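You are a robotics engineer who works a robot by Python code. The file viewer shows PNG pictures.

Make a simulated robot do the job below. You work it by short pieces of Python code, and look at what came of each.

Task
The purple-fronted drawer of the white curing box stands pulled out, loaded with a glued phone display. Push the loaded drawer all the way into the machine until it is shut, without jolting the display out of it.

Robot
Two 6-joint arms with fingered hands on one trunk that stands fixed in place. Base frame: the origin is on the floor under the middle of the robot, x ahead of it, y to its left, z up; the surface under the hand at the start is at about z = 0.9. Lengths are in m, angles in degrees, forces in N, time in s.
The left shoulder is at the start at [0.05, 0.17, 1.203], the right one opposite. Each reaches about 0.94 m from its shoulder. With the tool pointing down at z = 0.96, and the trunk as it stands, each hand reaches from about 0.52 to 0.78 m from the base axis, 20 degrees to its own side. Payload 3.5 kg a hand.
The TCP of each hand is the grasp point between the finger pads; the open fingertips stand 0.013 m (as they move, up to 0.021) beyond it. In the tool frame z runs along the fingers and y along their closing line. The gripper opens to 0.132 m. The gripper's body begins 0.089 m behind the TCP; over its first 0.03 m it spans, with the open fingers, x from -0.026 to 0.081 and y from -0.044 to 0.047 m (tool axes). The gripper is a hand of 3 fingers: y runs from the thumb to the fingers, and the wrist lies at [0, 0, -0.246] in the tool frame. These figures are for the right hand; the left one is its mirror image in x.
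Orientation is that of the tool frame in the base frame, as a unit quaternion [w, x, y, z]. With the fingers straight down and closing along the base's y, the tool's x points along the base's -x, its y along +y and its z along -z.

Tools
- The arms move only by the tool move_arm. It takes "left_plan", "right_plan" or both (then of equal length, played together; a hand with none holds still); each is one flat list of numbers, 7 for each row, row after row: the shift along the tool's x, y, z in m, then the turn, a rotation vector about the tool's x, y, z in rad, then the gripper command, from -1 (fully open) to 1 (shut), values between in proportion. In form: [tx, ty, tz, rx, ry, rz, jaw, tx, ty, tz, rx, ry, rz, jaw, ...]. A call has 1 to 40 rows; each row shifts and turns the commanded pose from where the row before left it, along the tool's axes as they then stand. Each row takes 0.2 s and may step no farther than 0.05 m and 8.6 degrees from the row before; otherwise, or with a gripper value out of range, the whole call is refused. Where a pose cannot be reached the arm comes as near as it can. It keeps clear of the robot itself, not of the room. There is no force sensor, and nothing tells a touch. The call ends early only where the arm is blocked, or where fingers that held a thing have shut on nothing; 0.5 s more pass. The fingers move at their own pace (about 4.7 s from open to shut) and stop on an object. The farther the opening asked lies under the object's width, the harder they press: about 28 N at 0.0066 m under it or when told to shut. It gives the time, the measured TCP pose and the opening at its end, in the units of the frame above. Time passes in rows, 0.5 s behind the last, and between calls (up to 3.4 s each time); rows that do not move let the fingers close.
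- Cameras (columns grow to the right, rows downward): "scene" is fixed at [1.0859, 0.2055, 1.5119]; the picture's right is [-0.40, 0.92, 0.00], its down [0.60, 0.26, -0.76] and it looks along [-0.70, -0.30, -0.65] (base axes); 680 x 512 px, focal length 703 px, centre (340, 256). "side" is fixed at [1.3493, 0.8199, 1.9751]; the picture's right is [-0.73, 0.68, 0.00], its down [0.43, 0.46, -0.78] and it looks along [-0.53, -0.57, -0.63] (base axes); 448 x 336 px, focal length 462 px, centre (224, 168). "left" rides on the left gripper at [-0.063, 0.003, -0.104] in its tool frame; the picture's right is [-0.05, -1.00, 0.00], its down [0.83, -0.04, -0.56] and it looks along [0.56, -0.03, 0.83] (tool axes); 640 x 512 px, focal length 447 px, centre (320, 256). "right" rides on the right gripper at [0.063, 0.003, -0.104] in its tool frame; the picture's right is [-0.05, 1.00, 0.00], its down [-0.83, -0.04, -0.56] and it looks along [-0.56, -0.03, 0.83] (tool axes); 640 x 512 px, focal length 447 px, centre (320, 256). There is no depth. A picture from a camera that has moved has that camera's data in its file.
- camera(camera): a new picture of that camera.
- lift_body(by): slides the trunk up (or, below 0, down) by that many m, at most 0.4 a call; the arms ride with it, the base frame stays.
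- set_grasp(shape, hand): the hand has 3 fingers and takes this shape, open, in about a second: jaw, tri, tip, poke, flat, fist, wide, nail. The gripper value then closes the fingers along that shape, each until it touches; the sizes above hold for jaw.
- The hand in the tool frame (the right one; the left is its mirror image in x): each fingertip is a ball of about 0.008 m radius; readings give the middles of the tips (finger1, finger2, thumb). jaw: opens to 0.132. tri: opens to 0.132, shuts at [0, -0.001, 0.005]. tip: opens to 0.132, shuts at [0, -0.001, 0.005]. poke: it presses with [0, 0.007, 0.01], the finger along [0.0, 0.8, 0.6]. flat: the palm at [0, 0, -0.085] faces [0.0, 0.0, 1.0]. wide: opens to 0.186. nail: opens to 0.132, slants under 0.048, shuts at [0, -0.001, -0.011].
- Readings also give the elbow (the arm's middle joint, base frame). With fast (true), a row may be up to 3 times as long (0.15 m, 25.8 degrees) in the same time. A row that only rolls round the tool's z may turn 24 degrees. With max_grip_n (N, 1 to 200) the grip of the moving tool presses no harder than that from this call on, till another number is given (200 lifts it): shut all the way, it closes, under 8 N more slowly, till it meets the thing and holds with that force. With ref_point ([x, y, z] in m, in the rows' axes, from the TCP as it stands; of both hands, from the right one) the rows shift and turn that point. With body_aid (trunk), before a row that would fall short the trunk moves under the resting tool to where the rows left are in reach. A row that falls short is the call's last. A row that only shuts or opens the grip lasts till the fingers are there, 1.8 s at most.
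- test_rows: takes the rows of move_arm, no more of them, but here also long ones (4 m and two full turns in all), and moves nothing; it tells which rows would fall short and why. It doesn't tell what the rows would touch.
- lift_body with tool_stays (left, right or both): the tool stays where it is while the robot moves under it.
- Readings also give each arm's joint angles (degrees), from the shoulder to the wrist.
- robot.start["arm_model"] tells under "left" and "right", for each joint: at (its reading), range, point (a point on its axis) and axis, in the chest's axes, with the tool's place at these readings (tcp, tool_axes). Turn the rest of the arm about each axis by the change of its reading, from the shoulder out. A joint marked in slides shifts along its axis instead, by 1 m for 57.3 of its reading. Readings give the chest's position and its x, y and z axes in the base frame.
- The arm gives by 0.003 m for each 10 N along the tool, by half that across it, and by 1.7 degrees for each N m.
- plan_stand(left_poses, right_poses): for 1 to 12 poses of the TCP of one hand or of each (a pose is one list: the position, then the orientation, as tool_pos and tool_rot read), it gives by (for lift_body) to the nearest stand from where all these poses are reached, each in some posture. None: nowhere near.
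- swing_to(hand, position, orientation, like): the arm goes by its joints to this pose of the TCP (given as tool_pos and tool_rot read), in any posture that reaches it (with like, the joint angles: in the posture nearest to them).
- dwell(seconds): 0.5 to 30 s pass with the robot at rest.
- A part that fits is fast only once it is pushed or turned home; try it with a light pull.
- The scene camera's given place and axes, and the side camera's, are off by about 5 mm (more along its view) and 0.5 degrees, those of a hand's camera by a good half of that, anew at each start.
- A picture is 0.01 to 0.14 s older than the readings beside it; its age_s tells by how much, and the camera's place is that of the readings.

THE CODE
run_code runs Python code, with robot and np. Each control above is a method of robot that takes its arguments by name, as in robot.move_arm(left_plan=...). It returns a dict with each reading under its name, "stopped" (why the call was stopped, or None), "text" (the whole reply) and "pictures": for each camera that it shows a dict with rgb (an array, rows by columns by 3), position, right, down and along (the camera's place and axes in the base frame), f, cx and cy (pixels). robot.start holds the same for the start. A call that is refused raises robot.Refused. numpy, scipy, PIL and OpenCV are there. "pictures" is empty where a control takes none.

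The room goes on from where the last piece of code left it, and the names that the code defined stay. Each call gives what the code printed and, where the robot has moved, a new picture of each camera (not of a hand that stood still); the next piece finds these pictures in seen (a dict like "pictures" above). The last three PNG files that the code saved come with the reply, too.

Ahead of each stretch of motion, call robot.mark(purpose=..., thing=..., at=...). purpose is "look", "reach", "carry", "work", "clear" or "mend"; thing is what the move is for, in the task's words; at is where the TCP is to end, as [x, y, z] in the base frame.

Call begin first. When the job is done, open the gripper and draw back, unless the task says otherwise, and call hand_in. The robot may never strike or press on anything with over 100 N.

Request:
begin()

```text
The code runs in /workdir/runs/start0.
clock: 0.0
left_tool_pos: [0.5167, 0.1974, 1.1766]
left_tool_rot: [0.002, 0.0, 1.0, 0.0]
left_finger_gap: 0.1319
left_shape: jaw
left_fingertips: [[-0.0131, 0.0745, 0.0045], [0.0113, 0.0748, 0.0054], [0.0001, -0.0752, 0.0041]]
left_joint angles: [3.4, 115.4, 0.0, 5.5, 0.0, -115.2, 86.6]
left_elbow: [0.4267, 0.1922, 1.384]
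right_tool_pos: [0.637, -0.2713, 1.0982]
right_tool_rot: [-0.001, 0.0, 1.0, 0.0]
right_finger_gap: 0.1321
right_shape: jaw
right_fingertips: [[0.0125, 0.0732, 0.0058], [-0.0122, 0.0743, 0.0042], [0.0003, -0.0747, 0.0039]]
right_joint angles: [9.8, 103.5, 0.0, 11.0, 0.0, -103.5, -99.8]
right_elbow: [0.5428, -0.2557, 1.3206]
trunk travel left (down, up): [-0.688, 0.022]
chest position: [0.0019, -0.0003, 1.2046]
chest axes: [[1.0, -0.0002, -0.001], [0.0002, 1.0, 0.0001], [0.001, -0.0001, 1.0]]
at 0 s; pictures: scene, right, left, side
```

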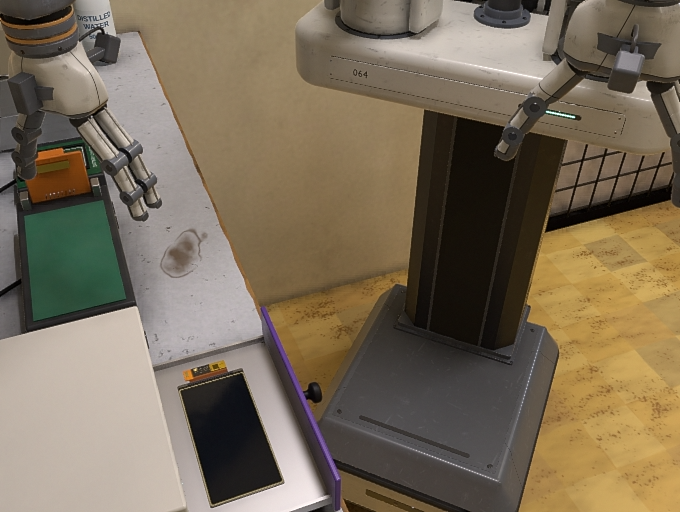

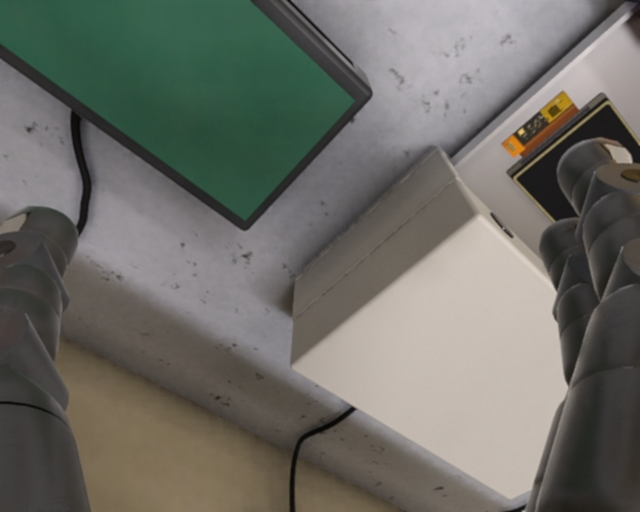

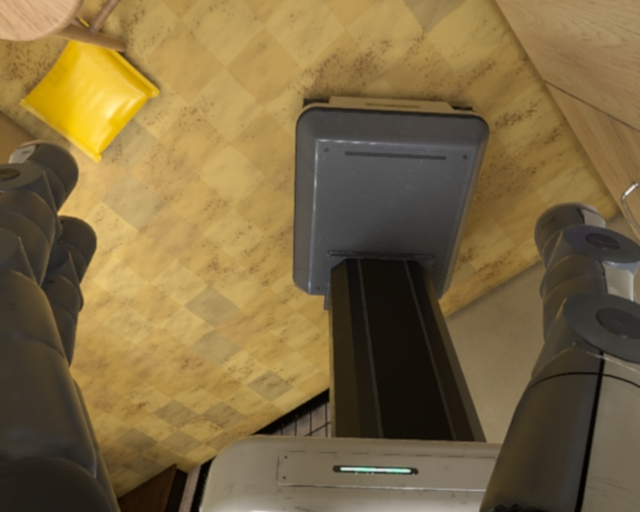

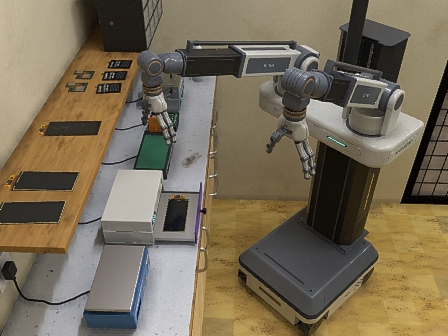

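```python
import json
from PIL import Image
S=robot.start
for k,v in S.items():
    if k not in('pictures','text'): print(k,v)
for k,p in S['pictures'].items():
    print(k,{a:(b if a!='rgb' else b.shape) for a,b in p.items()})
def crop(p,box,s,name):
    im=Image.fromarray(p['rgb']).crop(box); im=im.resize((im.width*s,im.height*s),Image.BICUBIC); im.save(name)
P=S['pictures']
crop(P['scene'],(120,280,380,512),4,'a.png')
crop(P['side'],(80,150,230,270),7,'b.png')
crop(P['right'],(280,0,640,512),2,'c.png')
```

```text
stopped None
clock 0.0
left_tool_pos [0.5167, 0.1974, 1.1766]
left_tool_rot [0.002, 0.0, 1.0, 0.0]
left_finger_gap 0.1319
left_shape jaw
left_fingertips [[-0.0131, 0.0745, 0.0045], [0.0113, 0.0748, 0.0054], [0.0001, -0.0752, 0.0041]]
left_joint angles [3.4, 115.4, 0.0, 5.5, 0.0, -115.2, 86.6]
left_elbow [0.4267, 0.1922, 1.384]
right_tool_pos [0.637, -0.2713, 1.0982]
right_tool_rot [-0.001, 0.0, 1.0, 0.0]
right_finger_gap 0.1321
right_shape jaw
right_fingertips [[0.0125, 0.0732, 0.0058], [-0.0122, 0.0743, 0.0042], [0.0003, -0.0747, 0.0039]]
right_joint angles [9.8, 103.5, 0.0, 11.0, 0.0, -103.5, -99.8]
right_elbow [0.5428, -0.2557, 1.3206]
trunk travel left (down, up) [-0.688, 0.022]
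chest position [0.0019, -0.0003, 1.2046]
chest axes [[1.0, -0.0002, -0.001], [0.0002, 1.0, 0.0001], [0.001, -0.0001, 1.0]]
arm_model {'left': {'at': [3.37, 115.38, 0.0, 5.5, 0.0, -115.17, 86.62], 'range': [[-107.0, 107.0], [38.0, 138.0], [0.0, 0.0], [0.0, 16.0], [-164.0, 164.0], [-115.0, 115.0], [-172.0, 172.0]], 'point': [[0.0489, 0.1701, -0.1292], [0.0488, 0.1701, 0.0008], [0.3193, 0.186, 0.1296], [0.4239, 0.1922, 0.1795], [0.4239, 0.1922, 0.1795], [0.5141, 0.1975, 0.2224], [0.5144, 0.1975, 0.1574]], 'axis': [[-0.001, 0.0001, 1.0], [0.0587, -0.9983, 0.0001], [0.0, 0.0, 0.0], [0.9015, 0.0531, 0.4294], [-0.9015, -0.0531, -0.4294], [0.0587, -0.9983, 0.0001], [-0.0046, -0.0002, 1.0]], 'slides': [False, False, False, True, False, False, False], 'tcp': [0.5152, 0.1975, -0.024], 'tool_axes': [[-1.0, 0.0002, -0.0046], [0.0002, 1.0, 0.0002], [0.0046, 0.0002, -1.0]]}, 'right': {'at': [9.77, 103.51, 0.0, 10.97, 0.0, -103.51, -99.76], 'range': [[-107.0, 107.0], [38.0, 138.0], [0.0, 0.0], [0.0, 16.0], [-164.0, 164.0], [-115.0, 115.0], [-172.0, 172.0]], 'point': [[0.0489, -0.1699, -0.1292], [0.0488, -0.1699, 0.0008], [0.3362, -0.2194, 0.0712], [0.5388, -0.2543, 0.1208], [0.5388, -0.2543, 0.1208], [0.6346, -0.2708, 0.1443], [0.6346, -0.2708, 0.0793]], 'axis': [[0.001, -0.0001, -1.0], [-0.1697, -0.9855, -0.0001], [0.0, 0.0, 0.0], [0.958, -0.165, 0.2346], [0.958, -0.165, 0.2346], [-0.1697, -0.9855, 0.0], [0.001, -0.0001, -1.0]], 'slides': [False, False, False, True, False, False, False], 'tcp': [0.6348, -0.2708, -0.1021], 'tool_axes': [[-1.0, 0.0002, -0.001], [0.0002, 1.0, -0.0001], [0.001, -0.0001, -1.0]]}}
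scene {'position': array([1.0859, 0.2055, 1.5119]), 'right': array([-0.3982,  0.9173,  0.    ]), 'down': array([ 0.5965,  0.2589, -0.7597]), 'along': array([-0.6969, -0.3025, -0.6503]), 'f': 703.4, 'cx': 340.0, 'cy': 256.0, 'age_s': 0.1, 'rgb': (512, 680, 3)}
right {'position': array([ 0.5732, -0.2673,  1.2049]), 'right': array([0.0514, 0.9986, 0.0017]), 'down': array([ 0.8311, -0.0437,  0.5544]), 'along': array([ 0.5537, -0.0271, -0.8323]), 'f': 446.6, 'cx': 320.0, 'cy': 256.0, 'age_s': 0.03, 'rgb': (512, 640, 3)}
left {'position': array([0.581 , 0.1996, 1.2809]), 'right': array([ 0.051 , -0.9987, -0.0016]), 'down': array([-0.832 , -0.0434,  0.5531]), 'along': array([-0.5524, -0.0268, -0.8331]), 'f': 446.6, 'cx': 320.0, 'cy': 256.0, 'age_s': 0.023, 'rgb': (512, 640, 3)}
side {'position': array([1.3493, 0.8199, 1.9751]), 'right': array([-0.7323,  0.681 ,  0.    ]), 'down': array([ 0.428 ,  0.4603, -0.7778]), 'along': array([-0.5297, -0.5696, -0.6285]), 'f': 461.6, 'cx': 224.0, 'cy': 168.0, 'age_s': 0.104, 'rgb': (336, 448, 3)}
at 0 s; pictures: a.png, b.png, c.png
```

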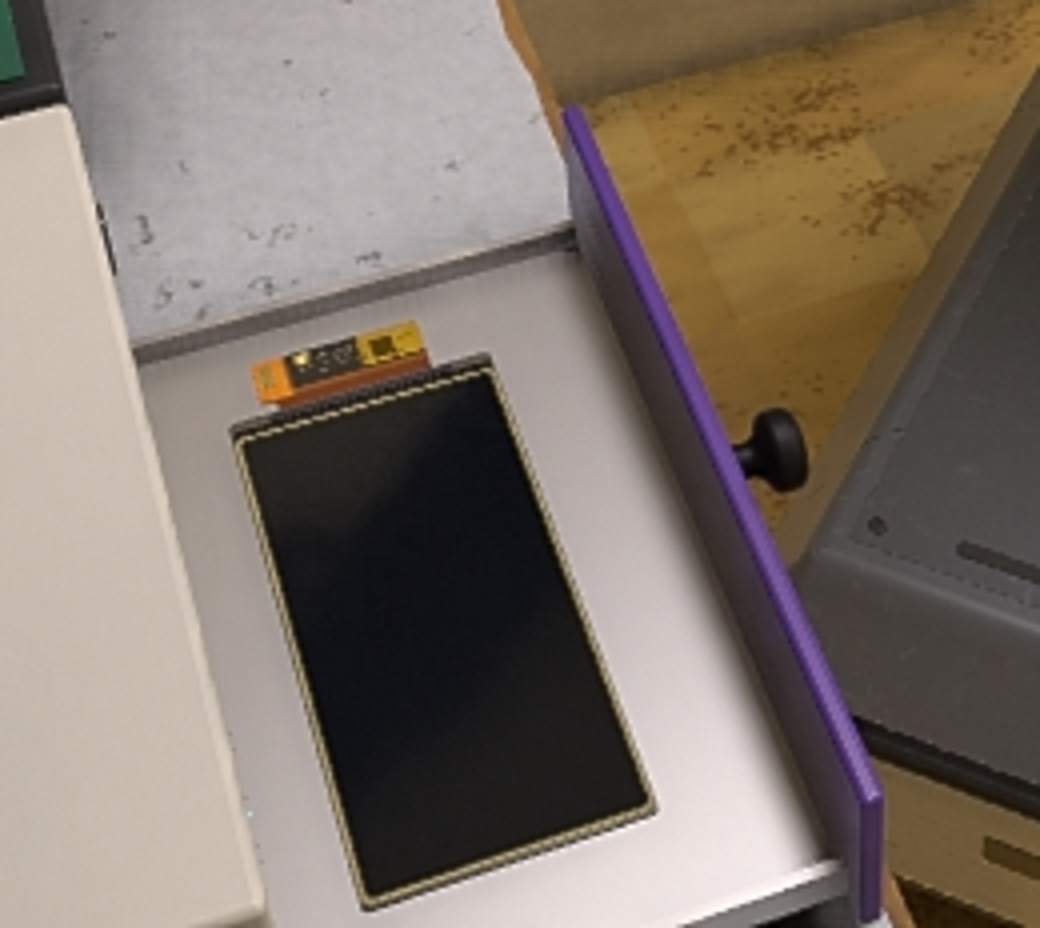

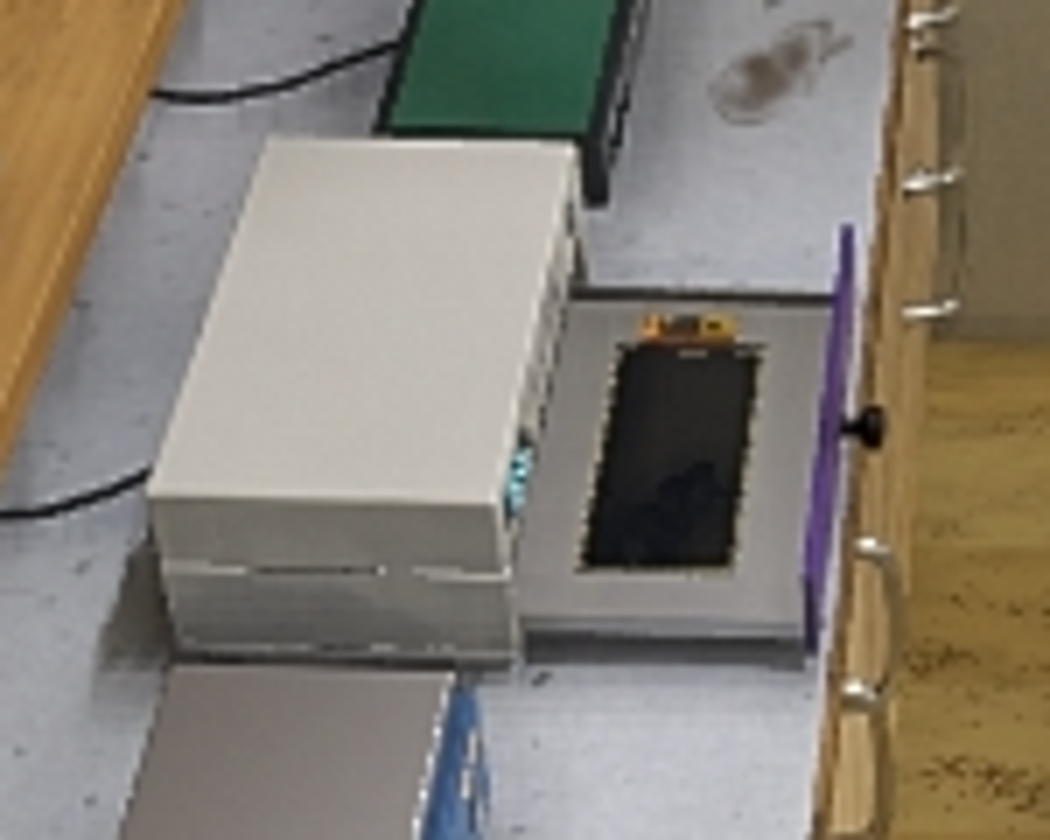

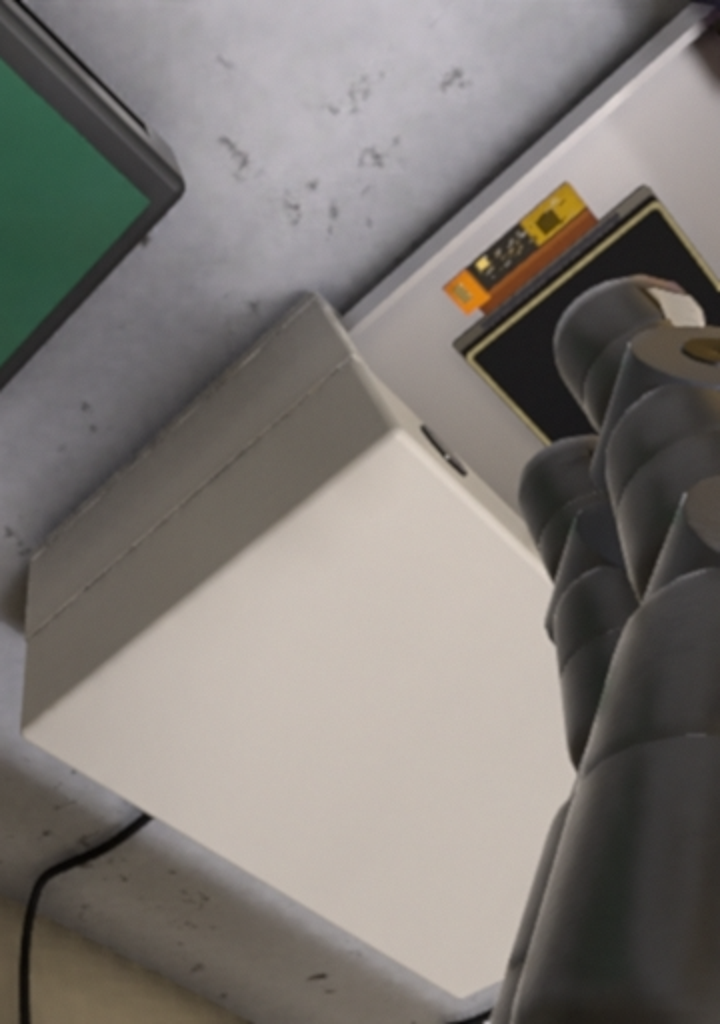

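```python
def ray(p,u,v):
    d=np.array(p['along'])+np.array(p['right'])*(u-p['cx'])/p['f']+np.array(p['down'])*(v-p['cy'])/p['f']
    return np.array(p['position']),d/np.linalg.norm(d)
def tri(rs):
    A=np.zeros((3,3));b=np.zeros(3)
    for o,d in rs:
        M=np.eye(3)-np.outer(d,d);A+=M;b+=M@o
    x=np.linalg.solve(A,b)
    return x,[float(np.linalg.norm(np.cross(x-o,d))) for o,d in rs]
def proj(p,x):
    d=np.array(x)-p['position'];z=d@p['along']
    return np.array([p['cx']+p['f']*(d@p['right'])/z,p['cy']+p['f']*(d@p['down'])/z])
def onz(r,z):
    o,d=r;return o+d*(z-o[2])/d[2]
sc=lambda u,v:ray(P['scene'],120+u/4-.5,280+v/4-.5)
sd=lambda u,v:ray(P['side'],80+u/7-.5,150+v/7-.5)
rt=lambda u,v:ray(P['right'],280+u/2-.5,v/2-.5)
pts={'pf':[sc(572,108),sd(847,228)],'pn':[sc(872,795),sd(812,578)],'pnb':[sc(870,920),sd(812,655)],'knob':[sc(782,450),sd(870,427)],
'bf':[sc(68,105),sd(577,145),rt(398,430)],'bn':[sc(265,908),sd(500,500)],'d1':[sc(230,428),sd(620,345),rt(453,345)],'d2':[sc(490,353),sd(765,345),rt(647,186)],
'd3':[sc(657,810),sd(733,572)],'d4':[sc(365,910),sd(578,572)],'bb':[sd(268,140),rt(22,733)]}
X={}
for k,r in pts.items():
    x,e=tri(r);X[k]=x;print(k,x.round(4),np.round(e,4))
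for a,b in(('pf','pn'),('bf','bn'),('bf','bb'),('d1','d4'),('d2','d3'),('d2','d1'),('d3','d4')):
    d=X[b]-X[a];print(a,b,np.linalg.norm(d).round(4),np.degrees(np.arctan2(d[1],d[0])).round(1))
```

```text
pf [ 0.6052 -0.0974  0.9595] [0.002 0.002]
pn [0.7677 0.0663 0.9602] [0.0036 0.0036]
pnb [0.7717 0.0679 0.9159] [0.0039 0.0039]
knob [0.6783 0.0016 0.9445] [0.003 0.003]
bf [ 0.69   -0.193   1.0008] [0.0038 0.0021 0.0033]
bn [ 0.8652 -0.0177  1.012 ] [0.0048 0.0048]
d1 [ 0.7073 -0.1468  0.9134] [0.0047 0.0023 0.0048]
d2 [ 0.6565 -0.0965  0.915 ] [0.005  0.0032 0.0055]
d3 [0.7704 0.0128 0.9241] [0.0039 0.0039]
d4 [ 0.8182 -0.0377  0.9203] [0.0036 0.0036]
bb [ 0.7942 -0.2979  1.0016] [0.0003 0.0003]
pf pn 0.2307 45.2
bf bn 0.2481 45.0
bf bb 0.1478 -45.2
d1 d4 0.1558 44.5
d2 d3 0.1581 43.8
d2 d1 0.0715 -44.8
d3 d4 0.0696 -46.5
at 0 s; pictures: none, as the robot has not moved
```

```python
from scipy.spatial.transform import Rotation as Rot, Slerp
from PIL import ImageDraw
def R_of(q): return Rot.from_quat([q[1],q[2],q[3],q[0]])
def tips(r,h): return np.array(r[h+'_tool_pos'])+R_of(r[h+'_tool_rot']).apply(r[h+'_fingertips'])
def view(p,box,s,name,pts=(),rad=0.008,gam=1.0):
    a=(255*(p['rgb']/255.)**gam).astype(np.uint8)
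    im=Image.fromarray(a).crop(box); im=im.resize((im.width*s,im.height*s),Image.BICUBIC)
    d=ImageDraw.Draw(im)
    for x in pts:
        c=(proj(p,x)-box[:2])*s; r=rad*p['f']/((np.array(x)-p['position'])@p['along'])*s
        d.ellipse([c[0]-r,c[1]-r,c[0]+r,c[1]+r],outline=(255,0,0))
    if name: im.save(name)
    return im
T=list(tips(S,'left'))+list(tips(S,'right'))
a=view(P['scene'],(0,130,180,240),5,None,T); b=view(P['scene'],(480,110,680,220),5,None,T)
im=Image.new('RGB',(1000,1100));im.paste(a,(0,0));im.paste(b,(0,550));im.save('a.png')
view(P['side'],(140,100,330,190),6,'b.png',T)
view(P['scene'],(280,360,340,420),14,'c.png',gam=0.6)
```

```text
at 0 s; pictures: a.png, b.png, c.png
```

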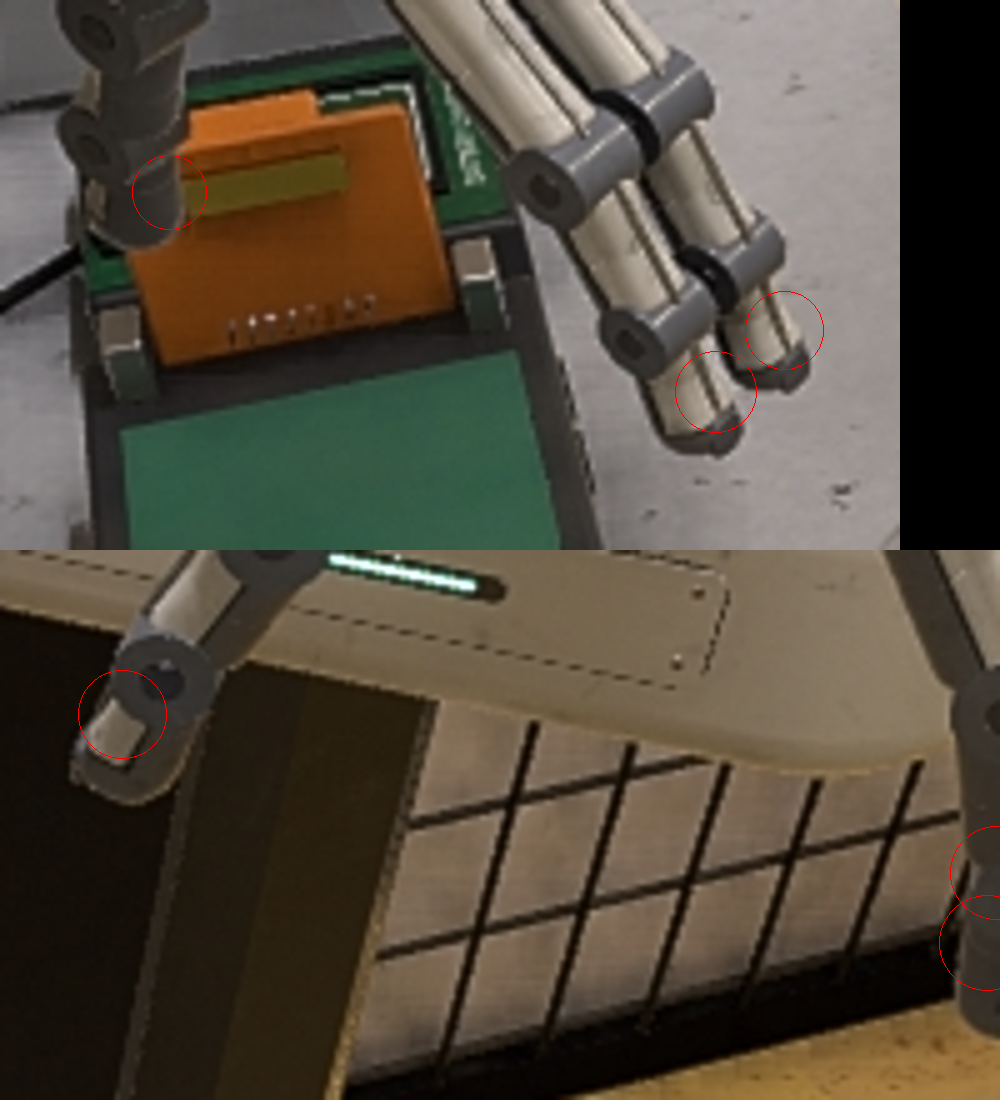

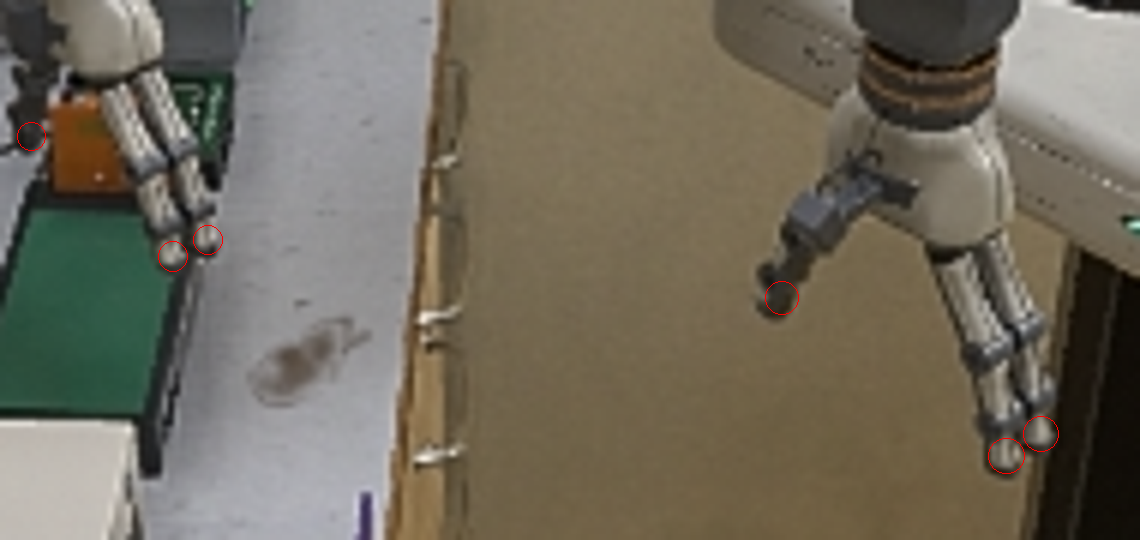

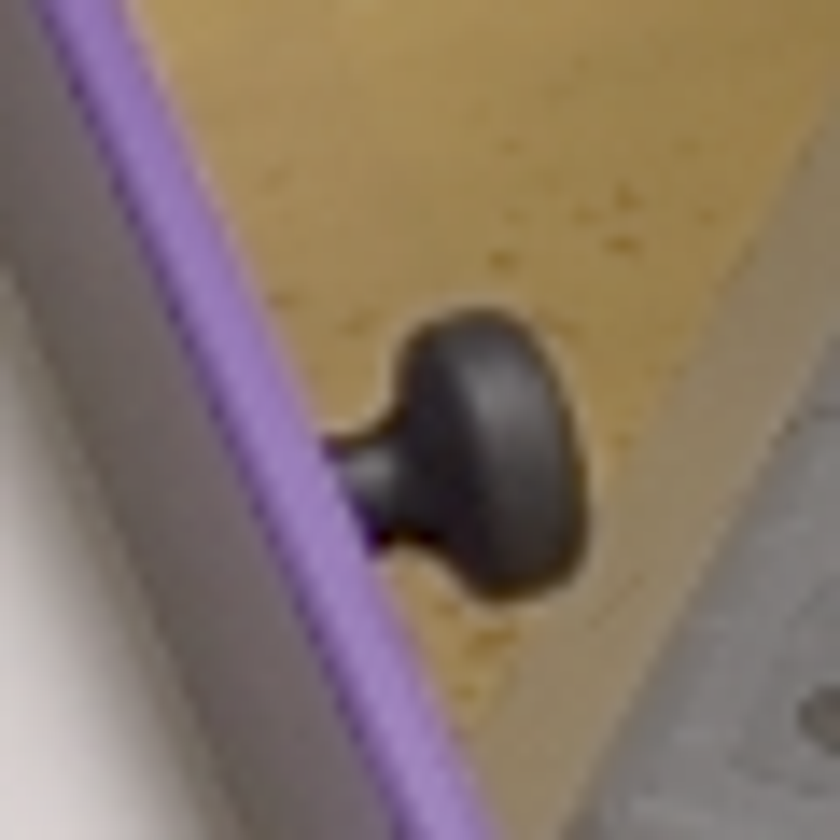

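```python
from scipy.optimize import least_squares
def adj(p,c):
    q=dict(p);r=Rot.from_rotvec(c[3:6]);q['position']=p['position']+c[:3]
    for k in('right','down','along'):q[k]=r.apply(p[k])
    return q
SC=lambda u,v:('scene',120+u/4,280+v/4); SD=lambda u,v:('side',80+u/7,150+v/7); RT=lambda u,v:('right',280+u/2,v/2)
obs={'pf':[SC(572,108),SD(847,228)],'pn':[SC(872,795),SD(812,578)],'pnb':[SC(870,920),SD(812,655)],'knob':[('scene',280+492/14,360+455/14),SD(870,427)],
'bf':[SC(68,105),SD(577,145),RT(398,430)],'bn':[SC(265,908),SD(500,500)],'d1':[SC(230,428),SD(620,345),RT(453,345)],'d2':[SC(490,353),SD(765,345),RT(647,186)],
'd3':[SC(659,812),SD(733,572)],'d4':[SC(364,913),SD(578,572)],'bb':[SD(268,140),RT(22,733)],'bb2':[SD(148,495),RT(460,998)]}
tl,tr=tips(S,'left'),tips(S,'right')
known=[(tr[0],'scene',765/5,352/5),(tr[1],'scene',697/5,415/5),(tr[2],'scene',142/5,208/5),(tl[2],'scene',480+130/5,110+(757-550)/5),
(tr[0],'side',140+205/6,100+240/6),(tr[1],'side',140+172/6,100+256/6),(tr[2],'side',140+28/6,100+136/6),(tl[2],'side',140+776/6,100+302/6),(tl[0],'side',140+1004/6,100+459/6),(tl[1],'side',140+1039/6,100+436/6)]
names=['scene','side','right']
def model(g):
    th,up,vc,hw,zt,zb,uk,ub,bw,zB,bd,du1,du2,dv1,dv2,dz,dth=g
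    U=np.array([np.cos(th),np.sin(th),0]);V=np.array([-np.sin(th),np.cos(th),0]);Z=np.array([0,0,1.])
    f=lambda u,v,z:u*U+v*V+z*Z
    return {'pf':f(up,vc-hw,zt),'pn':f(up,vc+hw,zt),'pnb':f(up,vc+hw,zb),'knob':f(uk,vc,g_zk[0]),'bf':f(ub,vc-bw,zB),'bn':f(ub,vc+bw,zB),'bb':f(ub+bd,vc-bw,zB),'bb2':f(ub+bd,vc+bw,zB),
    'd1':f(du1,dv1-dth*.07,dz),'d2':f(du2,dv1,dz),'d3':f(du2+dth*.156,dv2,dz),'d4':f(du1+dth*.156,dv2-dth*.07,dz)}
g_zk=[0.94]
def res(x):
    C={n:adj(P[n],x[6*i:6*i+6]) for i,n in enumerate(names)};g_zk[0]=x[-1];M=model(x[18:-1]);r=[]
    for k,o in obs.items():
        for n,u,v in o:r+=list((proj(C[n],M[k])-[u,v])/(0.6 if n=='side' else 1))
    for X_,n,u,v in known:r+=list((proj(C[n],X_)-[u,v])/(0.7 if n=='side' else 1.5))
    for i,n in enumerate(names):
        s=.6 if n=='right' else 1
        r+=list(x[6*i:6*i+3]/(.005*s))+list(x[6*i+3:6*i+6]/(np.radians(.5)*s))
    return np.array(r)
x0=np.r_[np.zeros(18),-np.pi/4,.497,.474,.115,.96,.915,.478,.624,.124,1.0,.148,.604,.533,.396,.553,.915,0,.94]
sol=least_squares(res,x0,x_scale=0.01);x=sol.x
sdv=np.sqrt(np.diag(np.linalg.inv(sol.jac.T@sol.jac)))
print('rms',np.sqrt(np.mean(sol.fun**2)));print(x[:18].reshape(3,6).round(4))
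for n,a,b in zip('th,up,vc,hw,zt,zb,uk,ub,bw,zB,bd,du1,du2,dv1,dv2,dz,dth,zk'.split(','),x[18:],sdv[18:]):print(n,round(a,4),round(b,4))
res(x);M=model(x[18:-1]);print(np.degrees(x[18]),M['knob'])
CAL={n:x[6*i:6*i+6].copy() for i,n in enumerate(names)}
```

```text
rms 8.037281678244243
[[ 0.0025 -0.0411 -0.0512  0.1844  0.0592  0.0677]
 [ 0.0353  0.0242  0.0181  0.0591  0.05    0.0464]
 [ 0.0421  0.0514 -0.0182  0.0079  0.0249  0.0271]]
th -0.7276 0.0037
up 0.5014 0.0018
vc 0.4937 0.0028
hw 0.1038 0.0008
zt 0.9452 0.0023
zb 0.9015 0.0029
uk 0.4839 0.0019
ub 0.6303 0.0017
bw 0.1118 0.0006
zB 0.9772 0.0021
bd 0.1513 0.0012
du1 0.6044 0.0018
du2 0.5344 0.0018
dv1 0.4264 0.0028
dv2 0.5621 0.0027
dz 0.8943 0.0023
dth -0.0244 0.005
zk 0.9275 0.0026
-41.69098828221659 [0.68966565 0.04682086 0.92745181]
at 0 s; pictures: none, as the robot has not moved
```

```python
g_zk[0]=.94;M=model(x0[18:-1])
for k,o in obs.items():
    for n,u,v in o:print(k,n,(proj(P[n],M[k])-[u,v]).round(1))
for X_,n,u,v in known:print(n,(proj(P[n],X_)-[u,v]).round(1))
```

```text
pf scene [-0.6 -2.5]
pf side [-0.7 -0.1]
pn scene [-0.5 -4.6]
pn side [-1.6  0.3]
pnb scene [ 0.1 -8.7]
pnb side [-1.  -0.5]
knob scene [-1.2 -5.7]
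knob side [-0.6 -0.2]
bf scene [ 2.6 -3.4]
bf side [-0.3  0. ]
bf right [-7.2  1. ]
bn scene [5.5 0.6]
bn side [-1.3  3.1]
d1 scene [ 2.5 -4.7]
d1 side [-0.4 -0.3]
d1 right [-5.6  5.3]
d2 scene [ 1.2 -4.5]
d2 side [-0.1  0.2]
d2 right [-8.9  7.4]
d3 scene [ 3.7 -1.3]
d3 side [-0.3  2.3]
d4 scene [ 4.2 -1.2]
d4 side [-0.9  1.6]
bb side [-0.2 -0.3]
bb right [-1.6 -2.8]
bb2 side [-1.3  2.5]
bb2 right [-0.  -1.2]
scene [  3.9 125.7]
scene [  3.7 125.4]
scene [  5.5 126.9]
scene [-1.5 -8.5]
side [ 0.4 -0. ]
side [0.1 0. ]
side [0.6 0. ]
side [ 0.9 -0.6]
side [ 0.4 -0.5]
side [ 0.3 -0.3]
at 0 s; pictures: none, as the robot has not moved
```

```python
for i in range(3):
    a,b,c,d=known[i];known[i]=(a,b,c,d+130)
sol=least_squares(res,x0,x_scale=0.01);x=sol.x
sdv=np.sqrt(np.diag(np.linalg.inv(sol.jac.T@sol.jac)))
print('rms',np.sqrt(np.mean(sol.fun**2)));print(x[:18].reshape(3,6).round(4))
for n,a,b in zip('th,up,vc,hw,zt,zb,uk,ub,bw,zB,bd,du1,du2,dv1,dv2,dz,dth,zk'.split(','),x[18:],sdv[18:]):print(n,round(a,4),round(b,4))
res(x);M=model(x[18:-1]);print(np.degrees(x[18]),M['knob'])
CAL={n:x[6*i:6*i+6].copy() for i,n in enumerate(names)}
```

```text
rms 0.4554547152669885
[[-0.0082 -0.0042 -0.0018  0.0065  0.0063  0.0029]
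 [ 0.0023  0.0005  0.0005  0.0006  0.0028 -0.0007]
 [ 0.003   0.0015 -0.003  -0.0016 -0.0004 -0.0001]]
th -0.7835 0.0036
up 0.4927 0.0018
vc 0.4694 0.0028
hw 0.1148 0.0009
zt 0.9602 0.0023
zb 0.909 0.003
uk 0.4734 0.0019
ub 0.6222 0.0016
bw 0.1195 0.0007
zB 1.0033 0.0021
bd 0.1476 0.0012
du1 0.6014 0.0017
du2 0.5305 0.0017
dv1 0.3946 0.0029
dv2 0.5449 0.0027
dz 0.9169 0.0023
dth 0.0025 0.0052
zk 0.9373 0.0026
-44.88868851354039 [ 0.66669974 -0.0015188   0.93726433]
at 0 s; pictures: none, as the robot has not moved
```

```python
th=np.radians(-44.9)
U=np.array([np.cos(th),np.sin(th),0]);V=np.array([-np.sin(th),np.cos(th),0]);Z=np.array([0,0,1.])
W=lambda u,v,z:u*U+v*V+z*Z
uvz=lambda p:np.array([np.dot(p,U),np.dot(p,V),np.dot(p,Z)])
a=np.radians(30)
zt=np.cos(a)*U-np.sin(a)*Z;xt=-(np.sin(a)*U+np.cos(a)*Z);yt=np.cross(zt,xt)
Rp=Rot.from_matrix(np.c_[xt,yt,zt])
def rows(p0,R0,poses,jaw):
    out=[];p,R=np.array(p0),R0
    for i,(q,Q) in enumerate(poses):
        j=jaw[i] if hasattr(jaw,'__len__') else jaw
        out+=list(R.inv().apply(q-p))+list((R.inv()*Q).as_rotvec())+[j];p,R=q,Q
    return [float(v) for v in out]
p0=np.array(S['left_tool_pos']);R0=R_of(S['left_tool_rot'])
p3=W(.425,.4635,.931);p1=p0+(p3-p0)*.35;p2=p3-0.07*zt
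N=20;sl=Slerp([0,1],Rot.concatenate([R0,Rp]));poses=[]
for i in range(1,N+1):
    t=i/N;s=t*t*(3-2*t)
    poses.append(((1-s)**3*p0+3*(1-s)**2*s*p1+3*(1-s)*s*s*p2+s**3*p3,sl(s)))
for q,Q in poses[::2]:
    w=q+Q.apply([0,0,-.246]);print(uvz(q).round(3),np.linalg.norm(w-[.05,.17,1.205]).round(3))
plan=rows(p0,R0,poses,1)
print(np.linalg.norm(np.reshape(plan,(-1,7))[:,:3],axis=1).max(),np.degrees(np.linalg.norm(np.reshape(plan,(-1,7))[:,3:6],axis=1).max()))
full=rows(p0,R0,poses+[(p3+U*.02*k,Rp) for k in range(1,9)],1)
print(robot.test_rows(left_plan=full)['text'])
```

```text
[0.228 0.504 1.175] 0.513
[0.239 0.502 1.161] 0.501
[0.259 0.497 1.134] 0.479
[0.285 0.49  1.098] 0.451
[0.314 0.483 1.056] 0.426
[0.344 0.475 1.014] 0.412
[0.372 0.469 0.979] 0.413
[0.396 0.465 0.953] 0.425
[0.414 0.464 0.938] 0.441
[0.424 0.464 0.932] 0.452
0.026216131198760442 5.493253784065106
left hand would fall short: row 10, 11, 12, 13 (row 10: joint 3 at its end (1 is at the shoulder); short by 0.009 m and 2.0 degrees; another posture of the arm reaches the last pose; with body_aid the robot looks for a place from which the rows are in reach)
left fingertips at the last pose, as now bent (base frame): [[0.8, -0.04, 0.94], [0.792, -0.031, 0.92], [0.69, -0.14, 0.931]]
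at 0 s; pictures: scene, side
```

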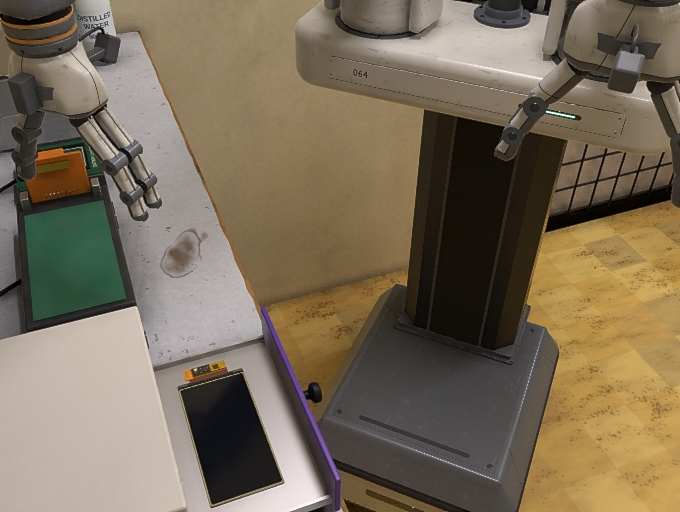

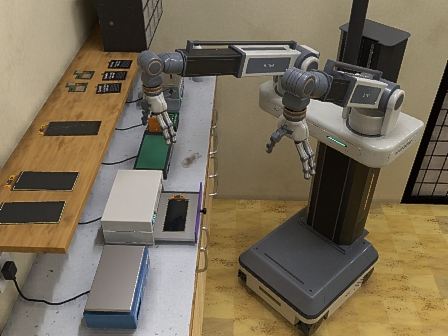

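```python
p1=W(.335,.487,1.10);p2=p3-0.035*U+0.035*Z
poses=[]
for i in range(1,N+1):
    t=i/N;s=t*t*(3-2*t)
    poses.append(((1-s)**3*p0+3*(1-s)**2*s*p1+3*(1-s)*s*s*p2+s**3*p3,sl(s)))
for q,Q in poses[::2]:
    w=q+Q.apply([0,0,-.246]);print(uvz(q).round(3),np.linalg.norm(w-[.05,.17,1.205]).round(3))
plan=rows(p0,R0,poses,1)
full=rows(p0,R0,poses+[(p3+U*.02*k,Rp) for k in range(1,9)],1)
print(robot.test_rows(left_plan=full)['text'])
```

```text
[0.229 0.504 1.175] 0.514
[0.246 0.501 1.162] 0.505
[0.274 0.496 1.137] 0.488
[0.306 0.489 1.102] 0.466
[0.339 0.481 1.06 ] 0.443
[0.367 0.474 1.017] 0.428
[0.39  0.468 0.981] 0.425
[0.407 0.465 0.954] 0.433
[0.418 0.464 0.938] 0.444
[0.424 0.464 0.932] 0.452
every row is in reach
left fingertips at the last pose, as now bent (base frame): [[0.801, -0.039, 0.94], [0.792, -0.031, 0.92], [0.691, -0.14, 0.93]]
at 0 s; pictures: scene, side
```

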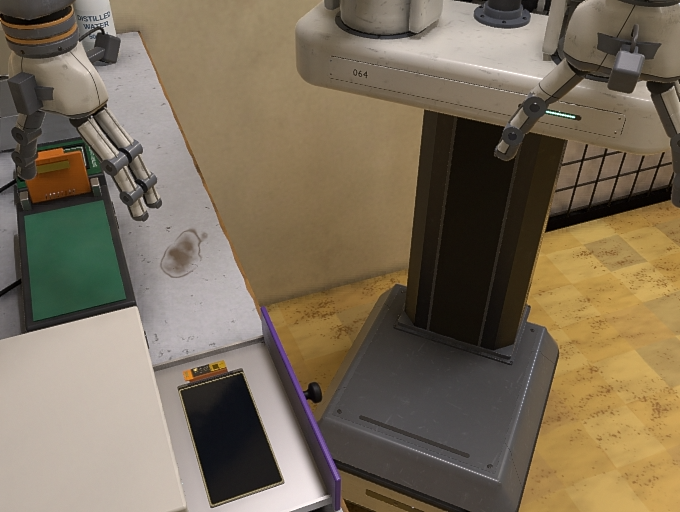

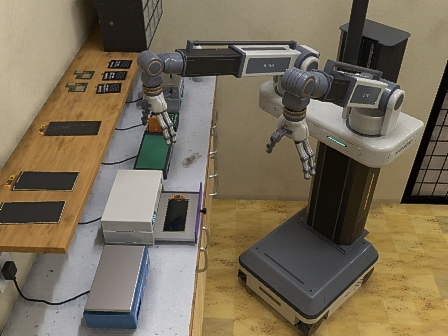

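```python
robot.mark(purpose="reach",thing="purple-fronted drawer",at=[float(v) for v in p3])
r=robot.move_arm(left_plan=plan)
print(r['text'])
print(uvz(r['left_tool_pos']).round(4),[uvz(t).round(4) for t in tips(r,'left')],np.degrees((Rp.inv()*R_of(r['left_tool_rot'])).as_rotvec()))
```

```text
clock: 5.2
left_tool_pos: [0.6263, 0.0293, 0.9319]
left_tool_rot: [0.459, 0.33, 0.802, -0.191]
left_finger_gap: 0.0
left_shape: jaw
left_fingertips: [[-0.0121, 0.0052, 0.0058], [0.0121, 0.0052, 0.007], [0.0001, -0.0071, 0.0051]]
left_joint angles: [1.3, 71.0, 0.0, 1.7, 65.7, -43.2, 4.2]
left_elbow: [0.3803, 0.1765, 1.0901]
right_tool_pos: [0.637, -0.2713, 1.0983]
right_tool_rot: [-0.001, 0.0, 1.0, 0.0]
right_finger_gap: 0.1321
right_shape: jaw
right_fingertips: [[0.0125, 0.0732, 0.0058], [-0.0122, 0.0743, 0.0042], [0.0003, -0.0747, 0.0039]]
right_joint angles: [9.8, 103.5, 0.0, 11.0, 0.0, -103.6, -99.8]
right_elbow: [0.5428, -0.2557, 1.3206]
left joints allow a turn about the tool's z of: [170.0, -170.0]
trunk travel left (down, up): [-0.688, 0.022]
chest position: [0.0019, -0.0004, 1.2046]
chest axes: [[1.0, 0.0, -0.001], [0.0, 1.0, 0.0001], [0.001, -0.0001, 1.0]]
[0.423  0.4628 0.9319] [array([0.4341, 0.4681, 0.9394]), array([0.4229, 0.468 , 0.9179]), array([0.4273, 0.4557, 0.9293])] [ 0.05033157  0.3522263  -0.19783575]
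at 5 s; pictures: scene, left, side
```

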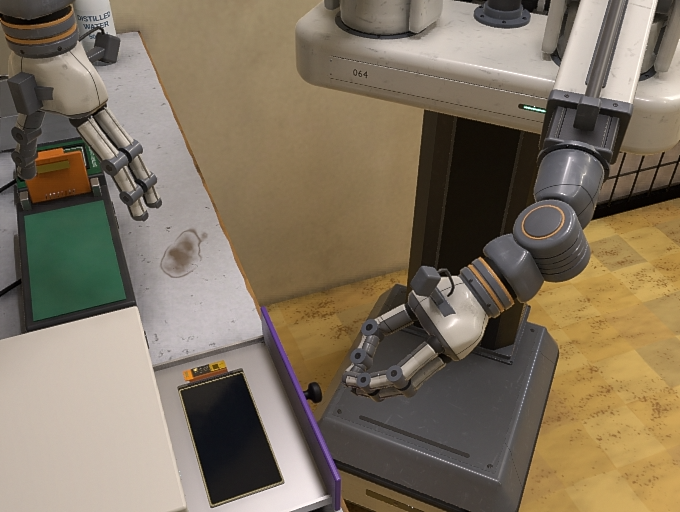

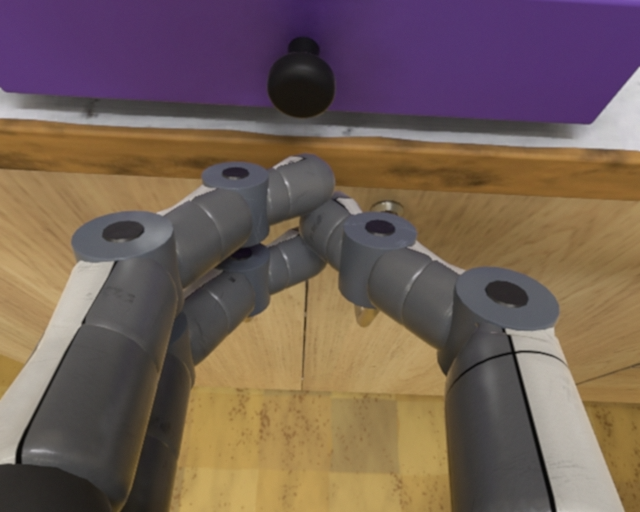

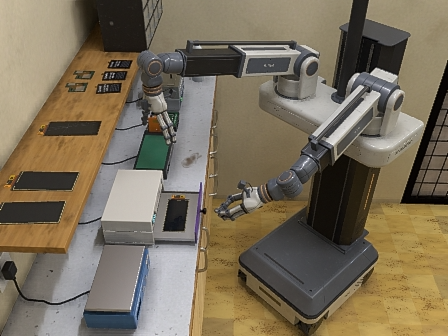

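```python
P1=dict(seen)
Cs=adj(P1['scene'],CAL['scene']);Cd=adj(P1['side'],CAL['side']);L=P1['left']
k,e=tri([ray(L,301,84),ray(Cs,280+492/14,360+455/14),ray(Cd,80+870/7,150+427/7)]);print(uvz(k),e)
for u_,v_ in((4,92),(591,123)):
    o,d=ray(L,u_,v_);t=(.4897-o@U)/(d@U);print(uvz(o+t*d),uvz(onz((o,d),.909)))
T=list(tips(r,'left'))+[M['knob']]
view(L,(200,0,440,300),3,'a.png',T,gam=.7);view(Cs,(270,320,420,430),7,'b.png',T,gam=.7);view(Cd,(190,185,260,235),12,'c.png',T)
```

```text
[0.47389255 0.46994761 0.93753863] [0.00043917113762976, 0.0010197267860485061, 0.0012987731153792086]
[0.4897     0.58063425 0.91060776] [0.49126563 0.58207757 0.909     ]
[0.4897     0.3583495  0.91088595] [0.49154053 0.35675864 0.909     ]
at 5 s; pictures: a.png, b.png, c.png
```

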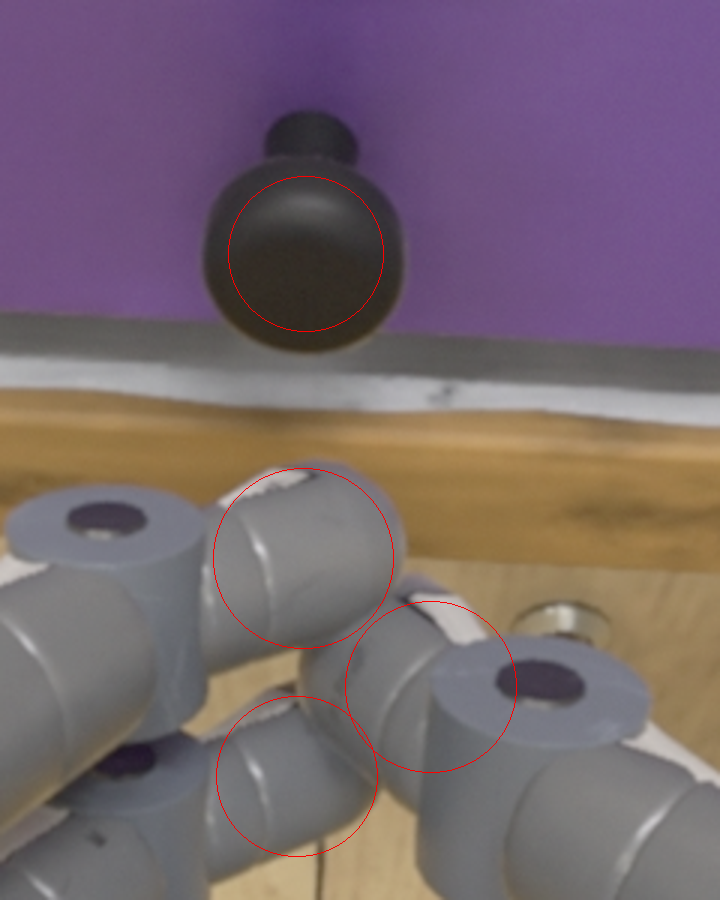

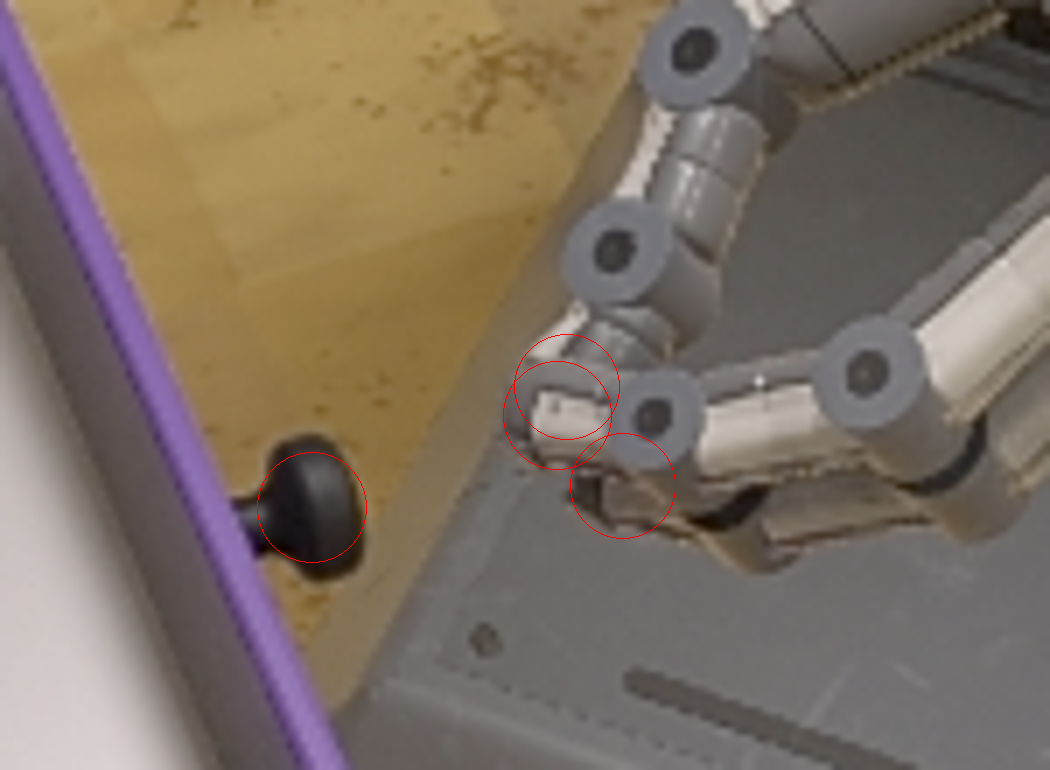

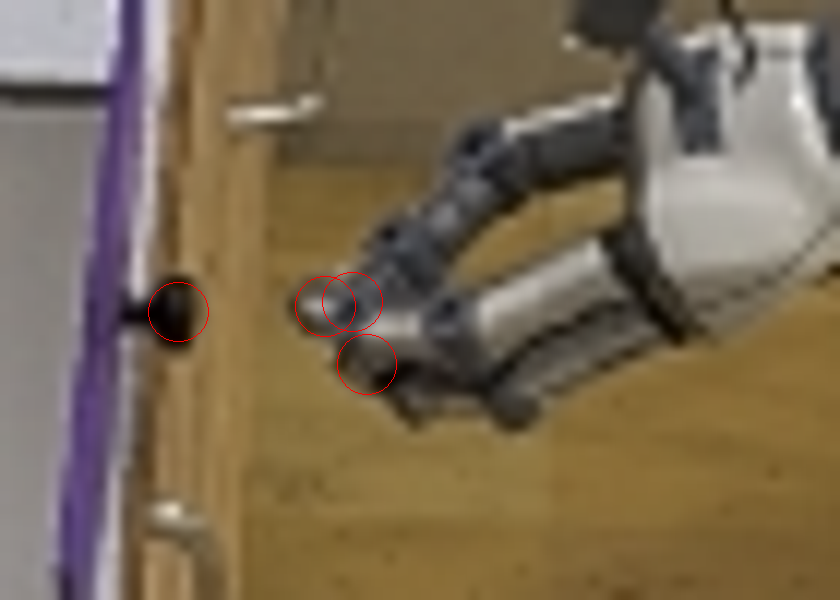

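```python
C0={n:adj(P[n],CAL[n]) for n in names}
hs=[]
for s_,r_ in(((368,258),(455,78)),((143,232),(232,153))):
    q,e=tri([ray(C0['scene'],*SC(*s_)[1:]),ray(C0['right'],*RT(*r_)[1:])]);print('bench',uvz(q).round(4),np.round(e,4));hs.append(q[2])
assert max(hs)<0.906
st=np.array([3,5,6,5,4,4,4,5,6,7,8,8,8,8,8,8,8,8,7,7,6,5,4,3,2.5,2,1.5,1])*1e-3
print(st.sum())
cu=np.cumsum(st)
poses=[(p3+U*c+V*0.003*min(1,c/0.02),Rp) for c in cu]
pc=poses[-1][0]
robot.mark(purpose="work",thing="purple-fronted drawer",at=[float(v) for v in pc])
r=robot.move_arm(left_plan=rows(p3,Rp,poses,1))
print(r['text'])
print(uvz(pc),uvz(r['left_tool_pos']).round(4),[uvz(t).round(4) for t in tips(r,'left')],np.degrees((Rp.inv()*R_of(r['left_tool_rot'])).as_rotvec()))
```

```text
bench [0.5503 0.3318 0.8995] [0.0008 0.0008]
bench [0.6102 0.2972 0.8986] [0. 0.]
0.15200000000000002
clock: 11.3
left_tool_pos: [0.7357, -0.0722, 0.9329]
left_tool_rot: [0.46, 0.33, 0.802, -0.19]
left_finger_gap: 0.0
left_shape: jaw
left_fingertips: [[-0.0113, 0.002, 0.0039], [0.0131, 0.0033, 0.005], [0.0003, -0.0056, 0.0027]]
left_joint angles: [-9.9, 74.9, 0.0, 8.1, 58.5, -35.4, 17.6]
left_elbow: [0.4894, 0.0926, 1.0817]
right_tool_pos: [0.6368, -0.2708, 1.0985]
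right_tool_rot: [-0.001, 0.0, 1.0, 0.0]
right_finger_gap: 0.1321
right_shape: jaw
right_fingertips: [[0.0125, 0.0732, 0.0058], [-0.0122, 0.0743, 0.0042], [0.0003, -0.0747, 0.0039]]
right_joint angles: [9.8, 103.5, 0.0, 11.0, 0.0, -103.6, -99.8]
right_elbow: [0.5395, -0.2538, 1.3211]
left joints allow a turn about the tool's z of: [190.0, -150.0]
trunk travel left (down, up): [-0.688, 0.022]
chest position: [0.0016, 0.0002, 1.2046]
chest axes: [[1.0, 0.0002, -0.0008], [-0.0002, 1.0, -0.0003], [0.0008, 0.0003, 1.0]]
[0.577  0.4665 0.931 ] [0.5721 0.4682 0.9329] [array([0.5812, 0.4702, 0.9407]), array([0.5698, 0.4714, 0.9191]), array([0.5743, 0.4626, 0.9313])] [-0.07931024  0.29830493 -0.12294148]
at 11 s; pictures: scene, left, side
```

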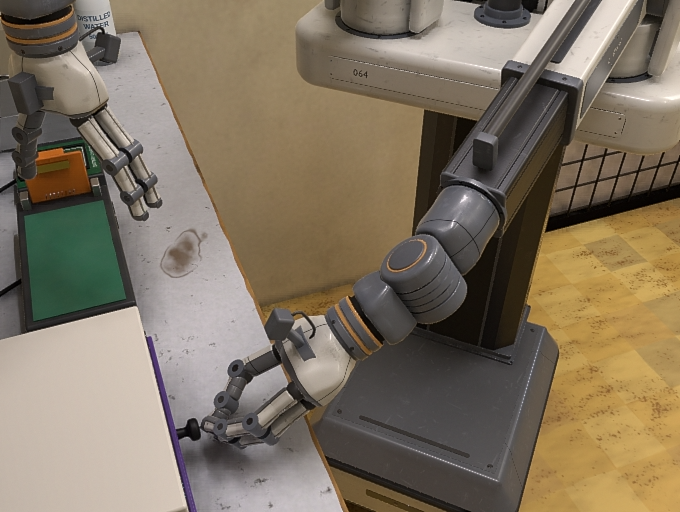

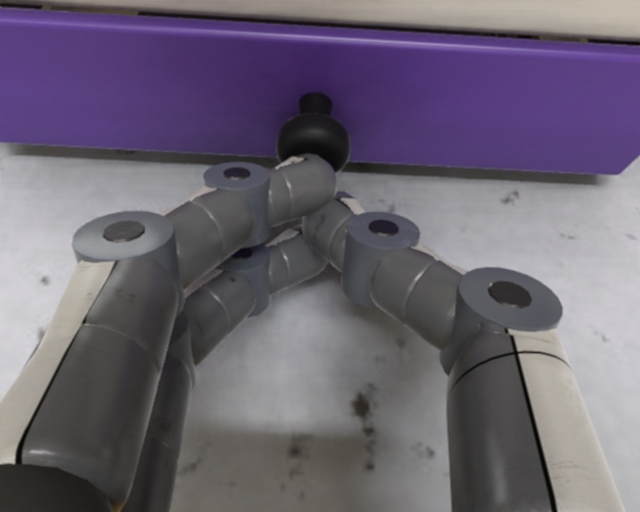

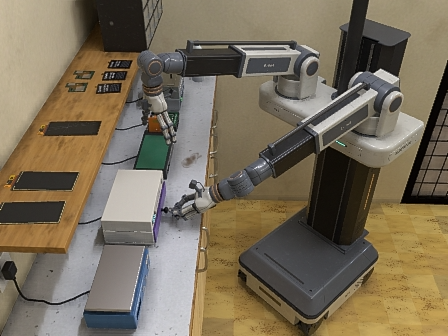

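```python
P2=dict(seen)
Cs=adj(P2['scene'],CAL['scene']);Cd=adj(P2['side'],CAL['side']);L=P2['left']
a=view(Cs,(125,295,225,512),5,None,gam=.7);b=view(C0['scene'],(125,295,225,512),5,None,gam=.7)
im=Image.new('RGB',(1000,1085));im.paste(a,(0,0));im.paste(b,(500,0));im.save('a.png')
view(L,(0,0,640,220),2,'b.png',gam=.7);view(Cd,(130,165,200,255),11,'c.png')
for u_,v_ in((620,174),(100,145),(400,164)):
    o,d=ray(L,u_,v_);print(uvz(onz((o,d),.9107)))
```

```text
[0.61718594 0.35660752 0.9107    ]
[0.6176342  0.54520685 0.9107    ]
[0.6163586  0.43806459 0.9107    ]
at 11 s; pictures: a.png, b.png, c.png
```

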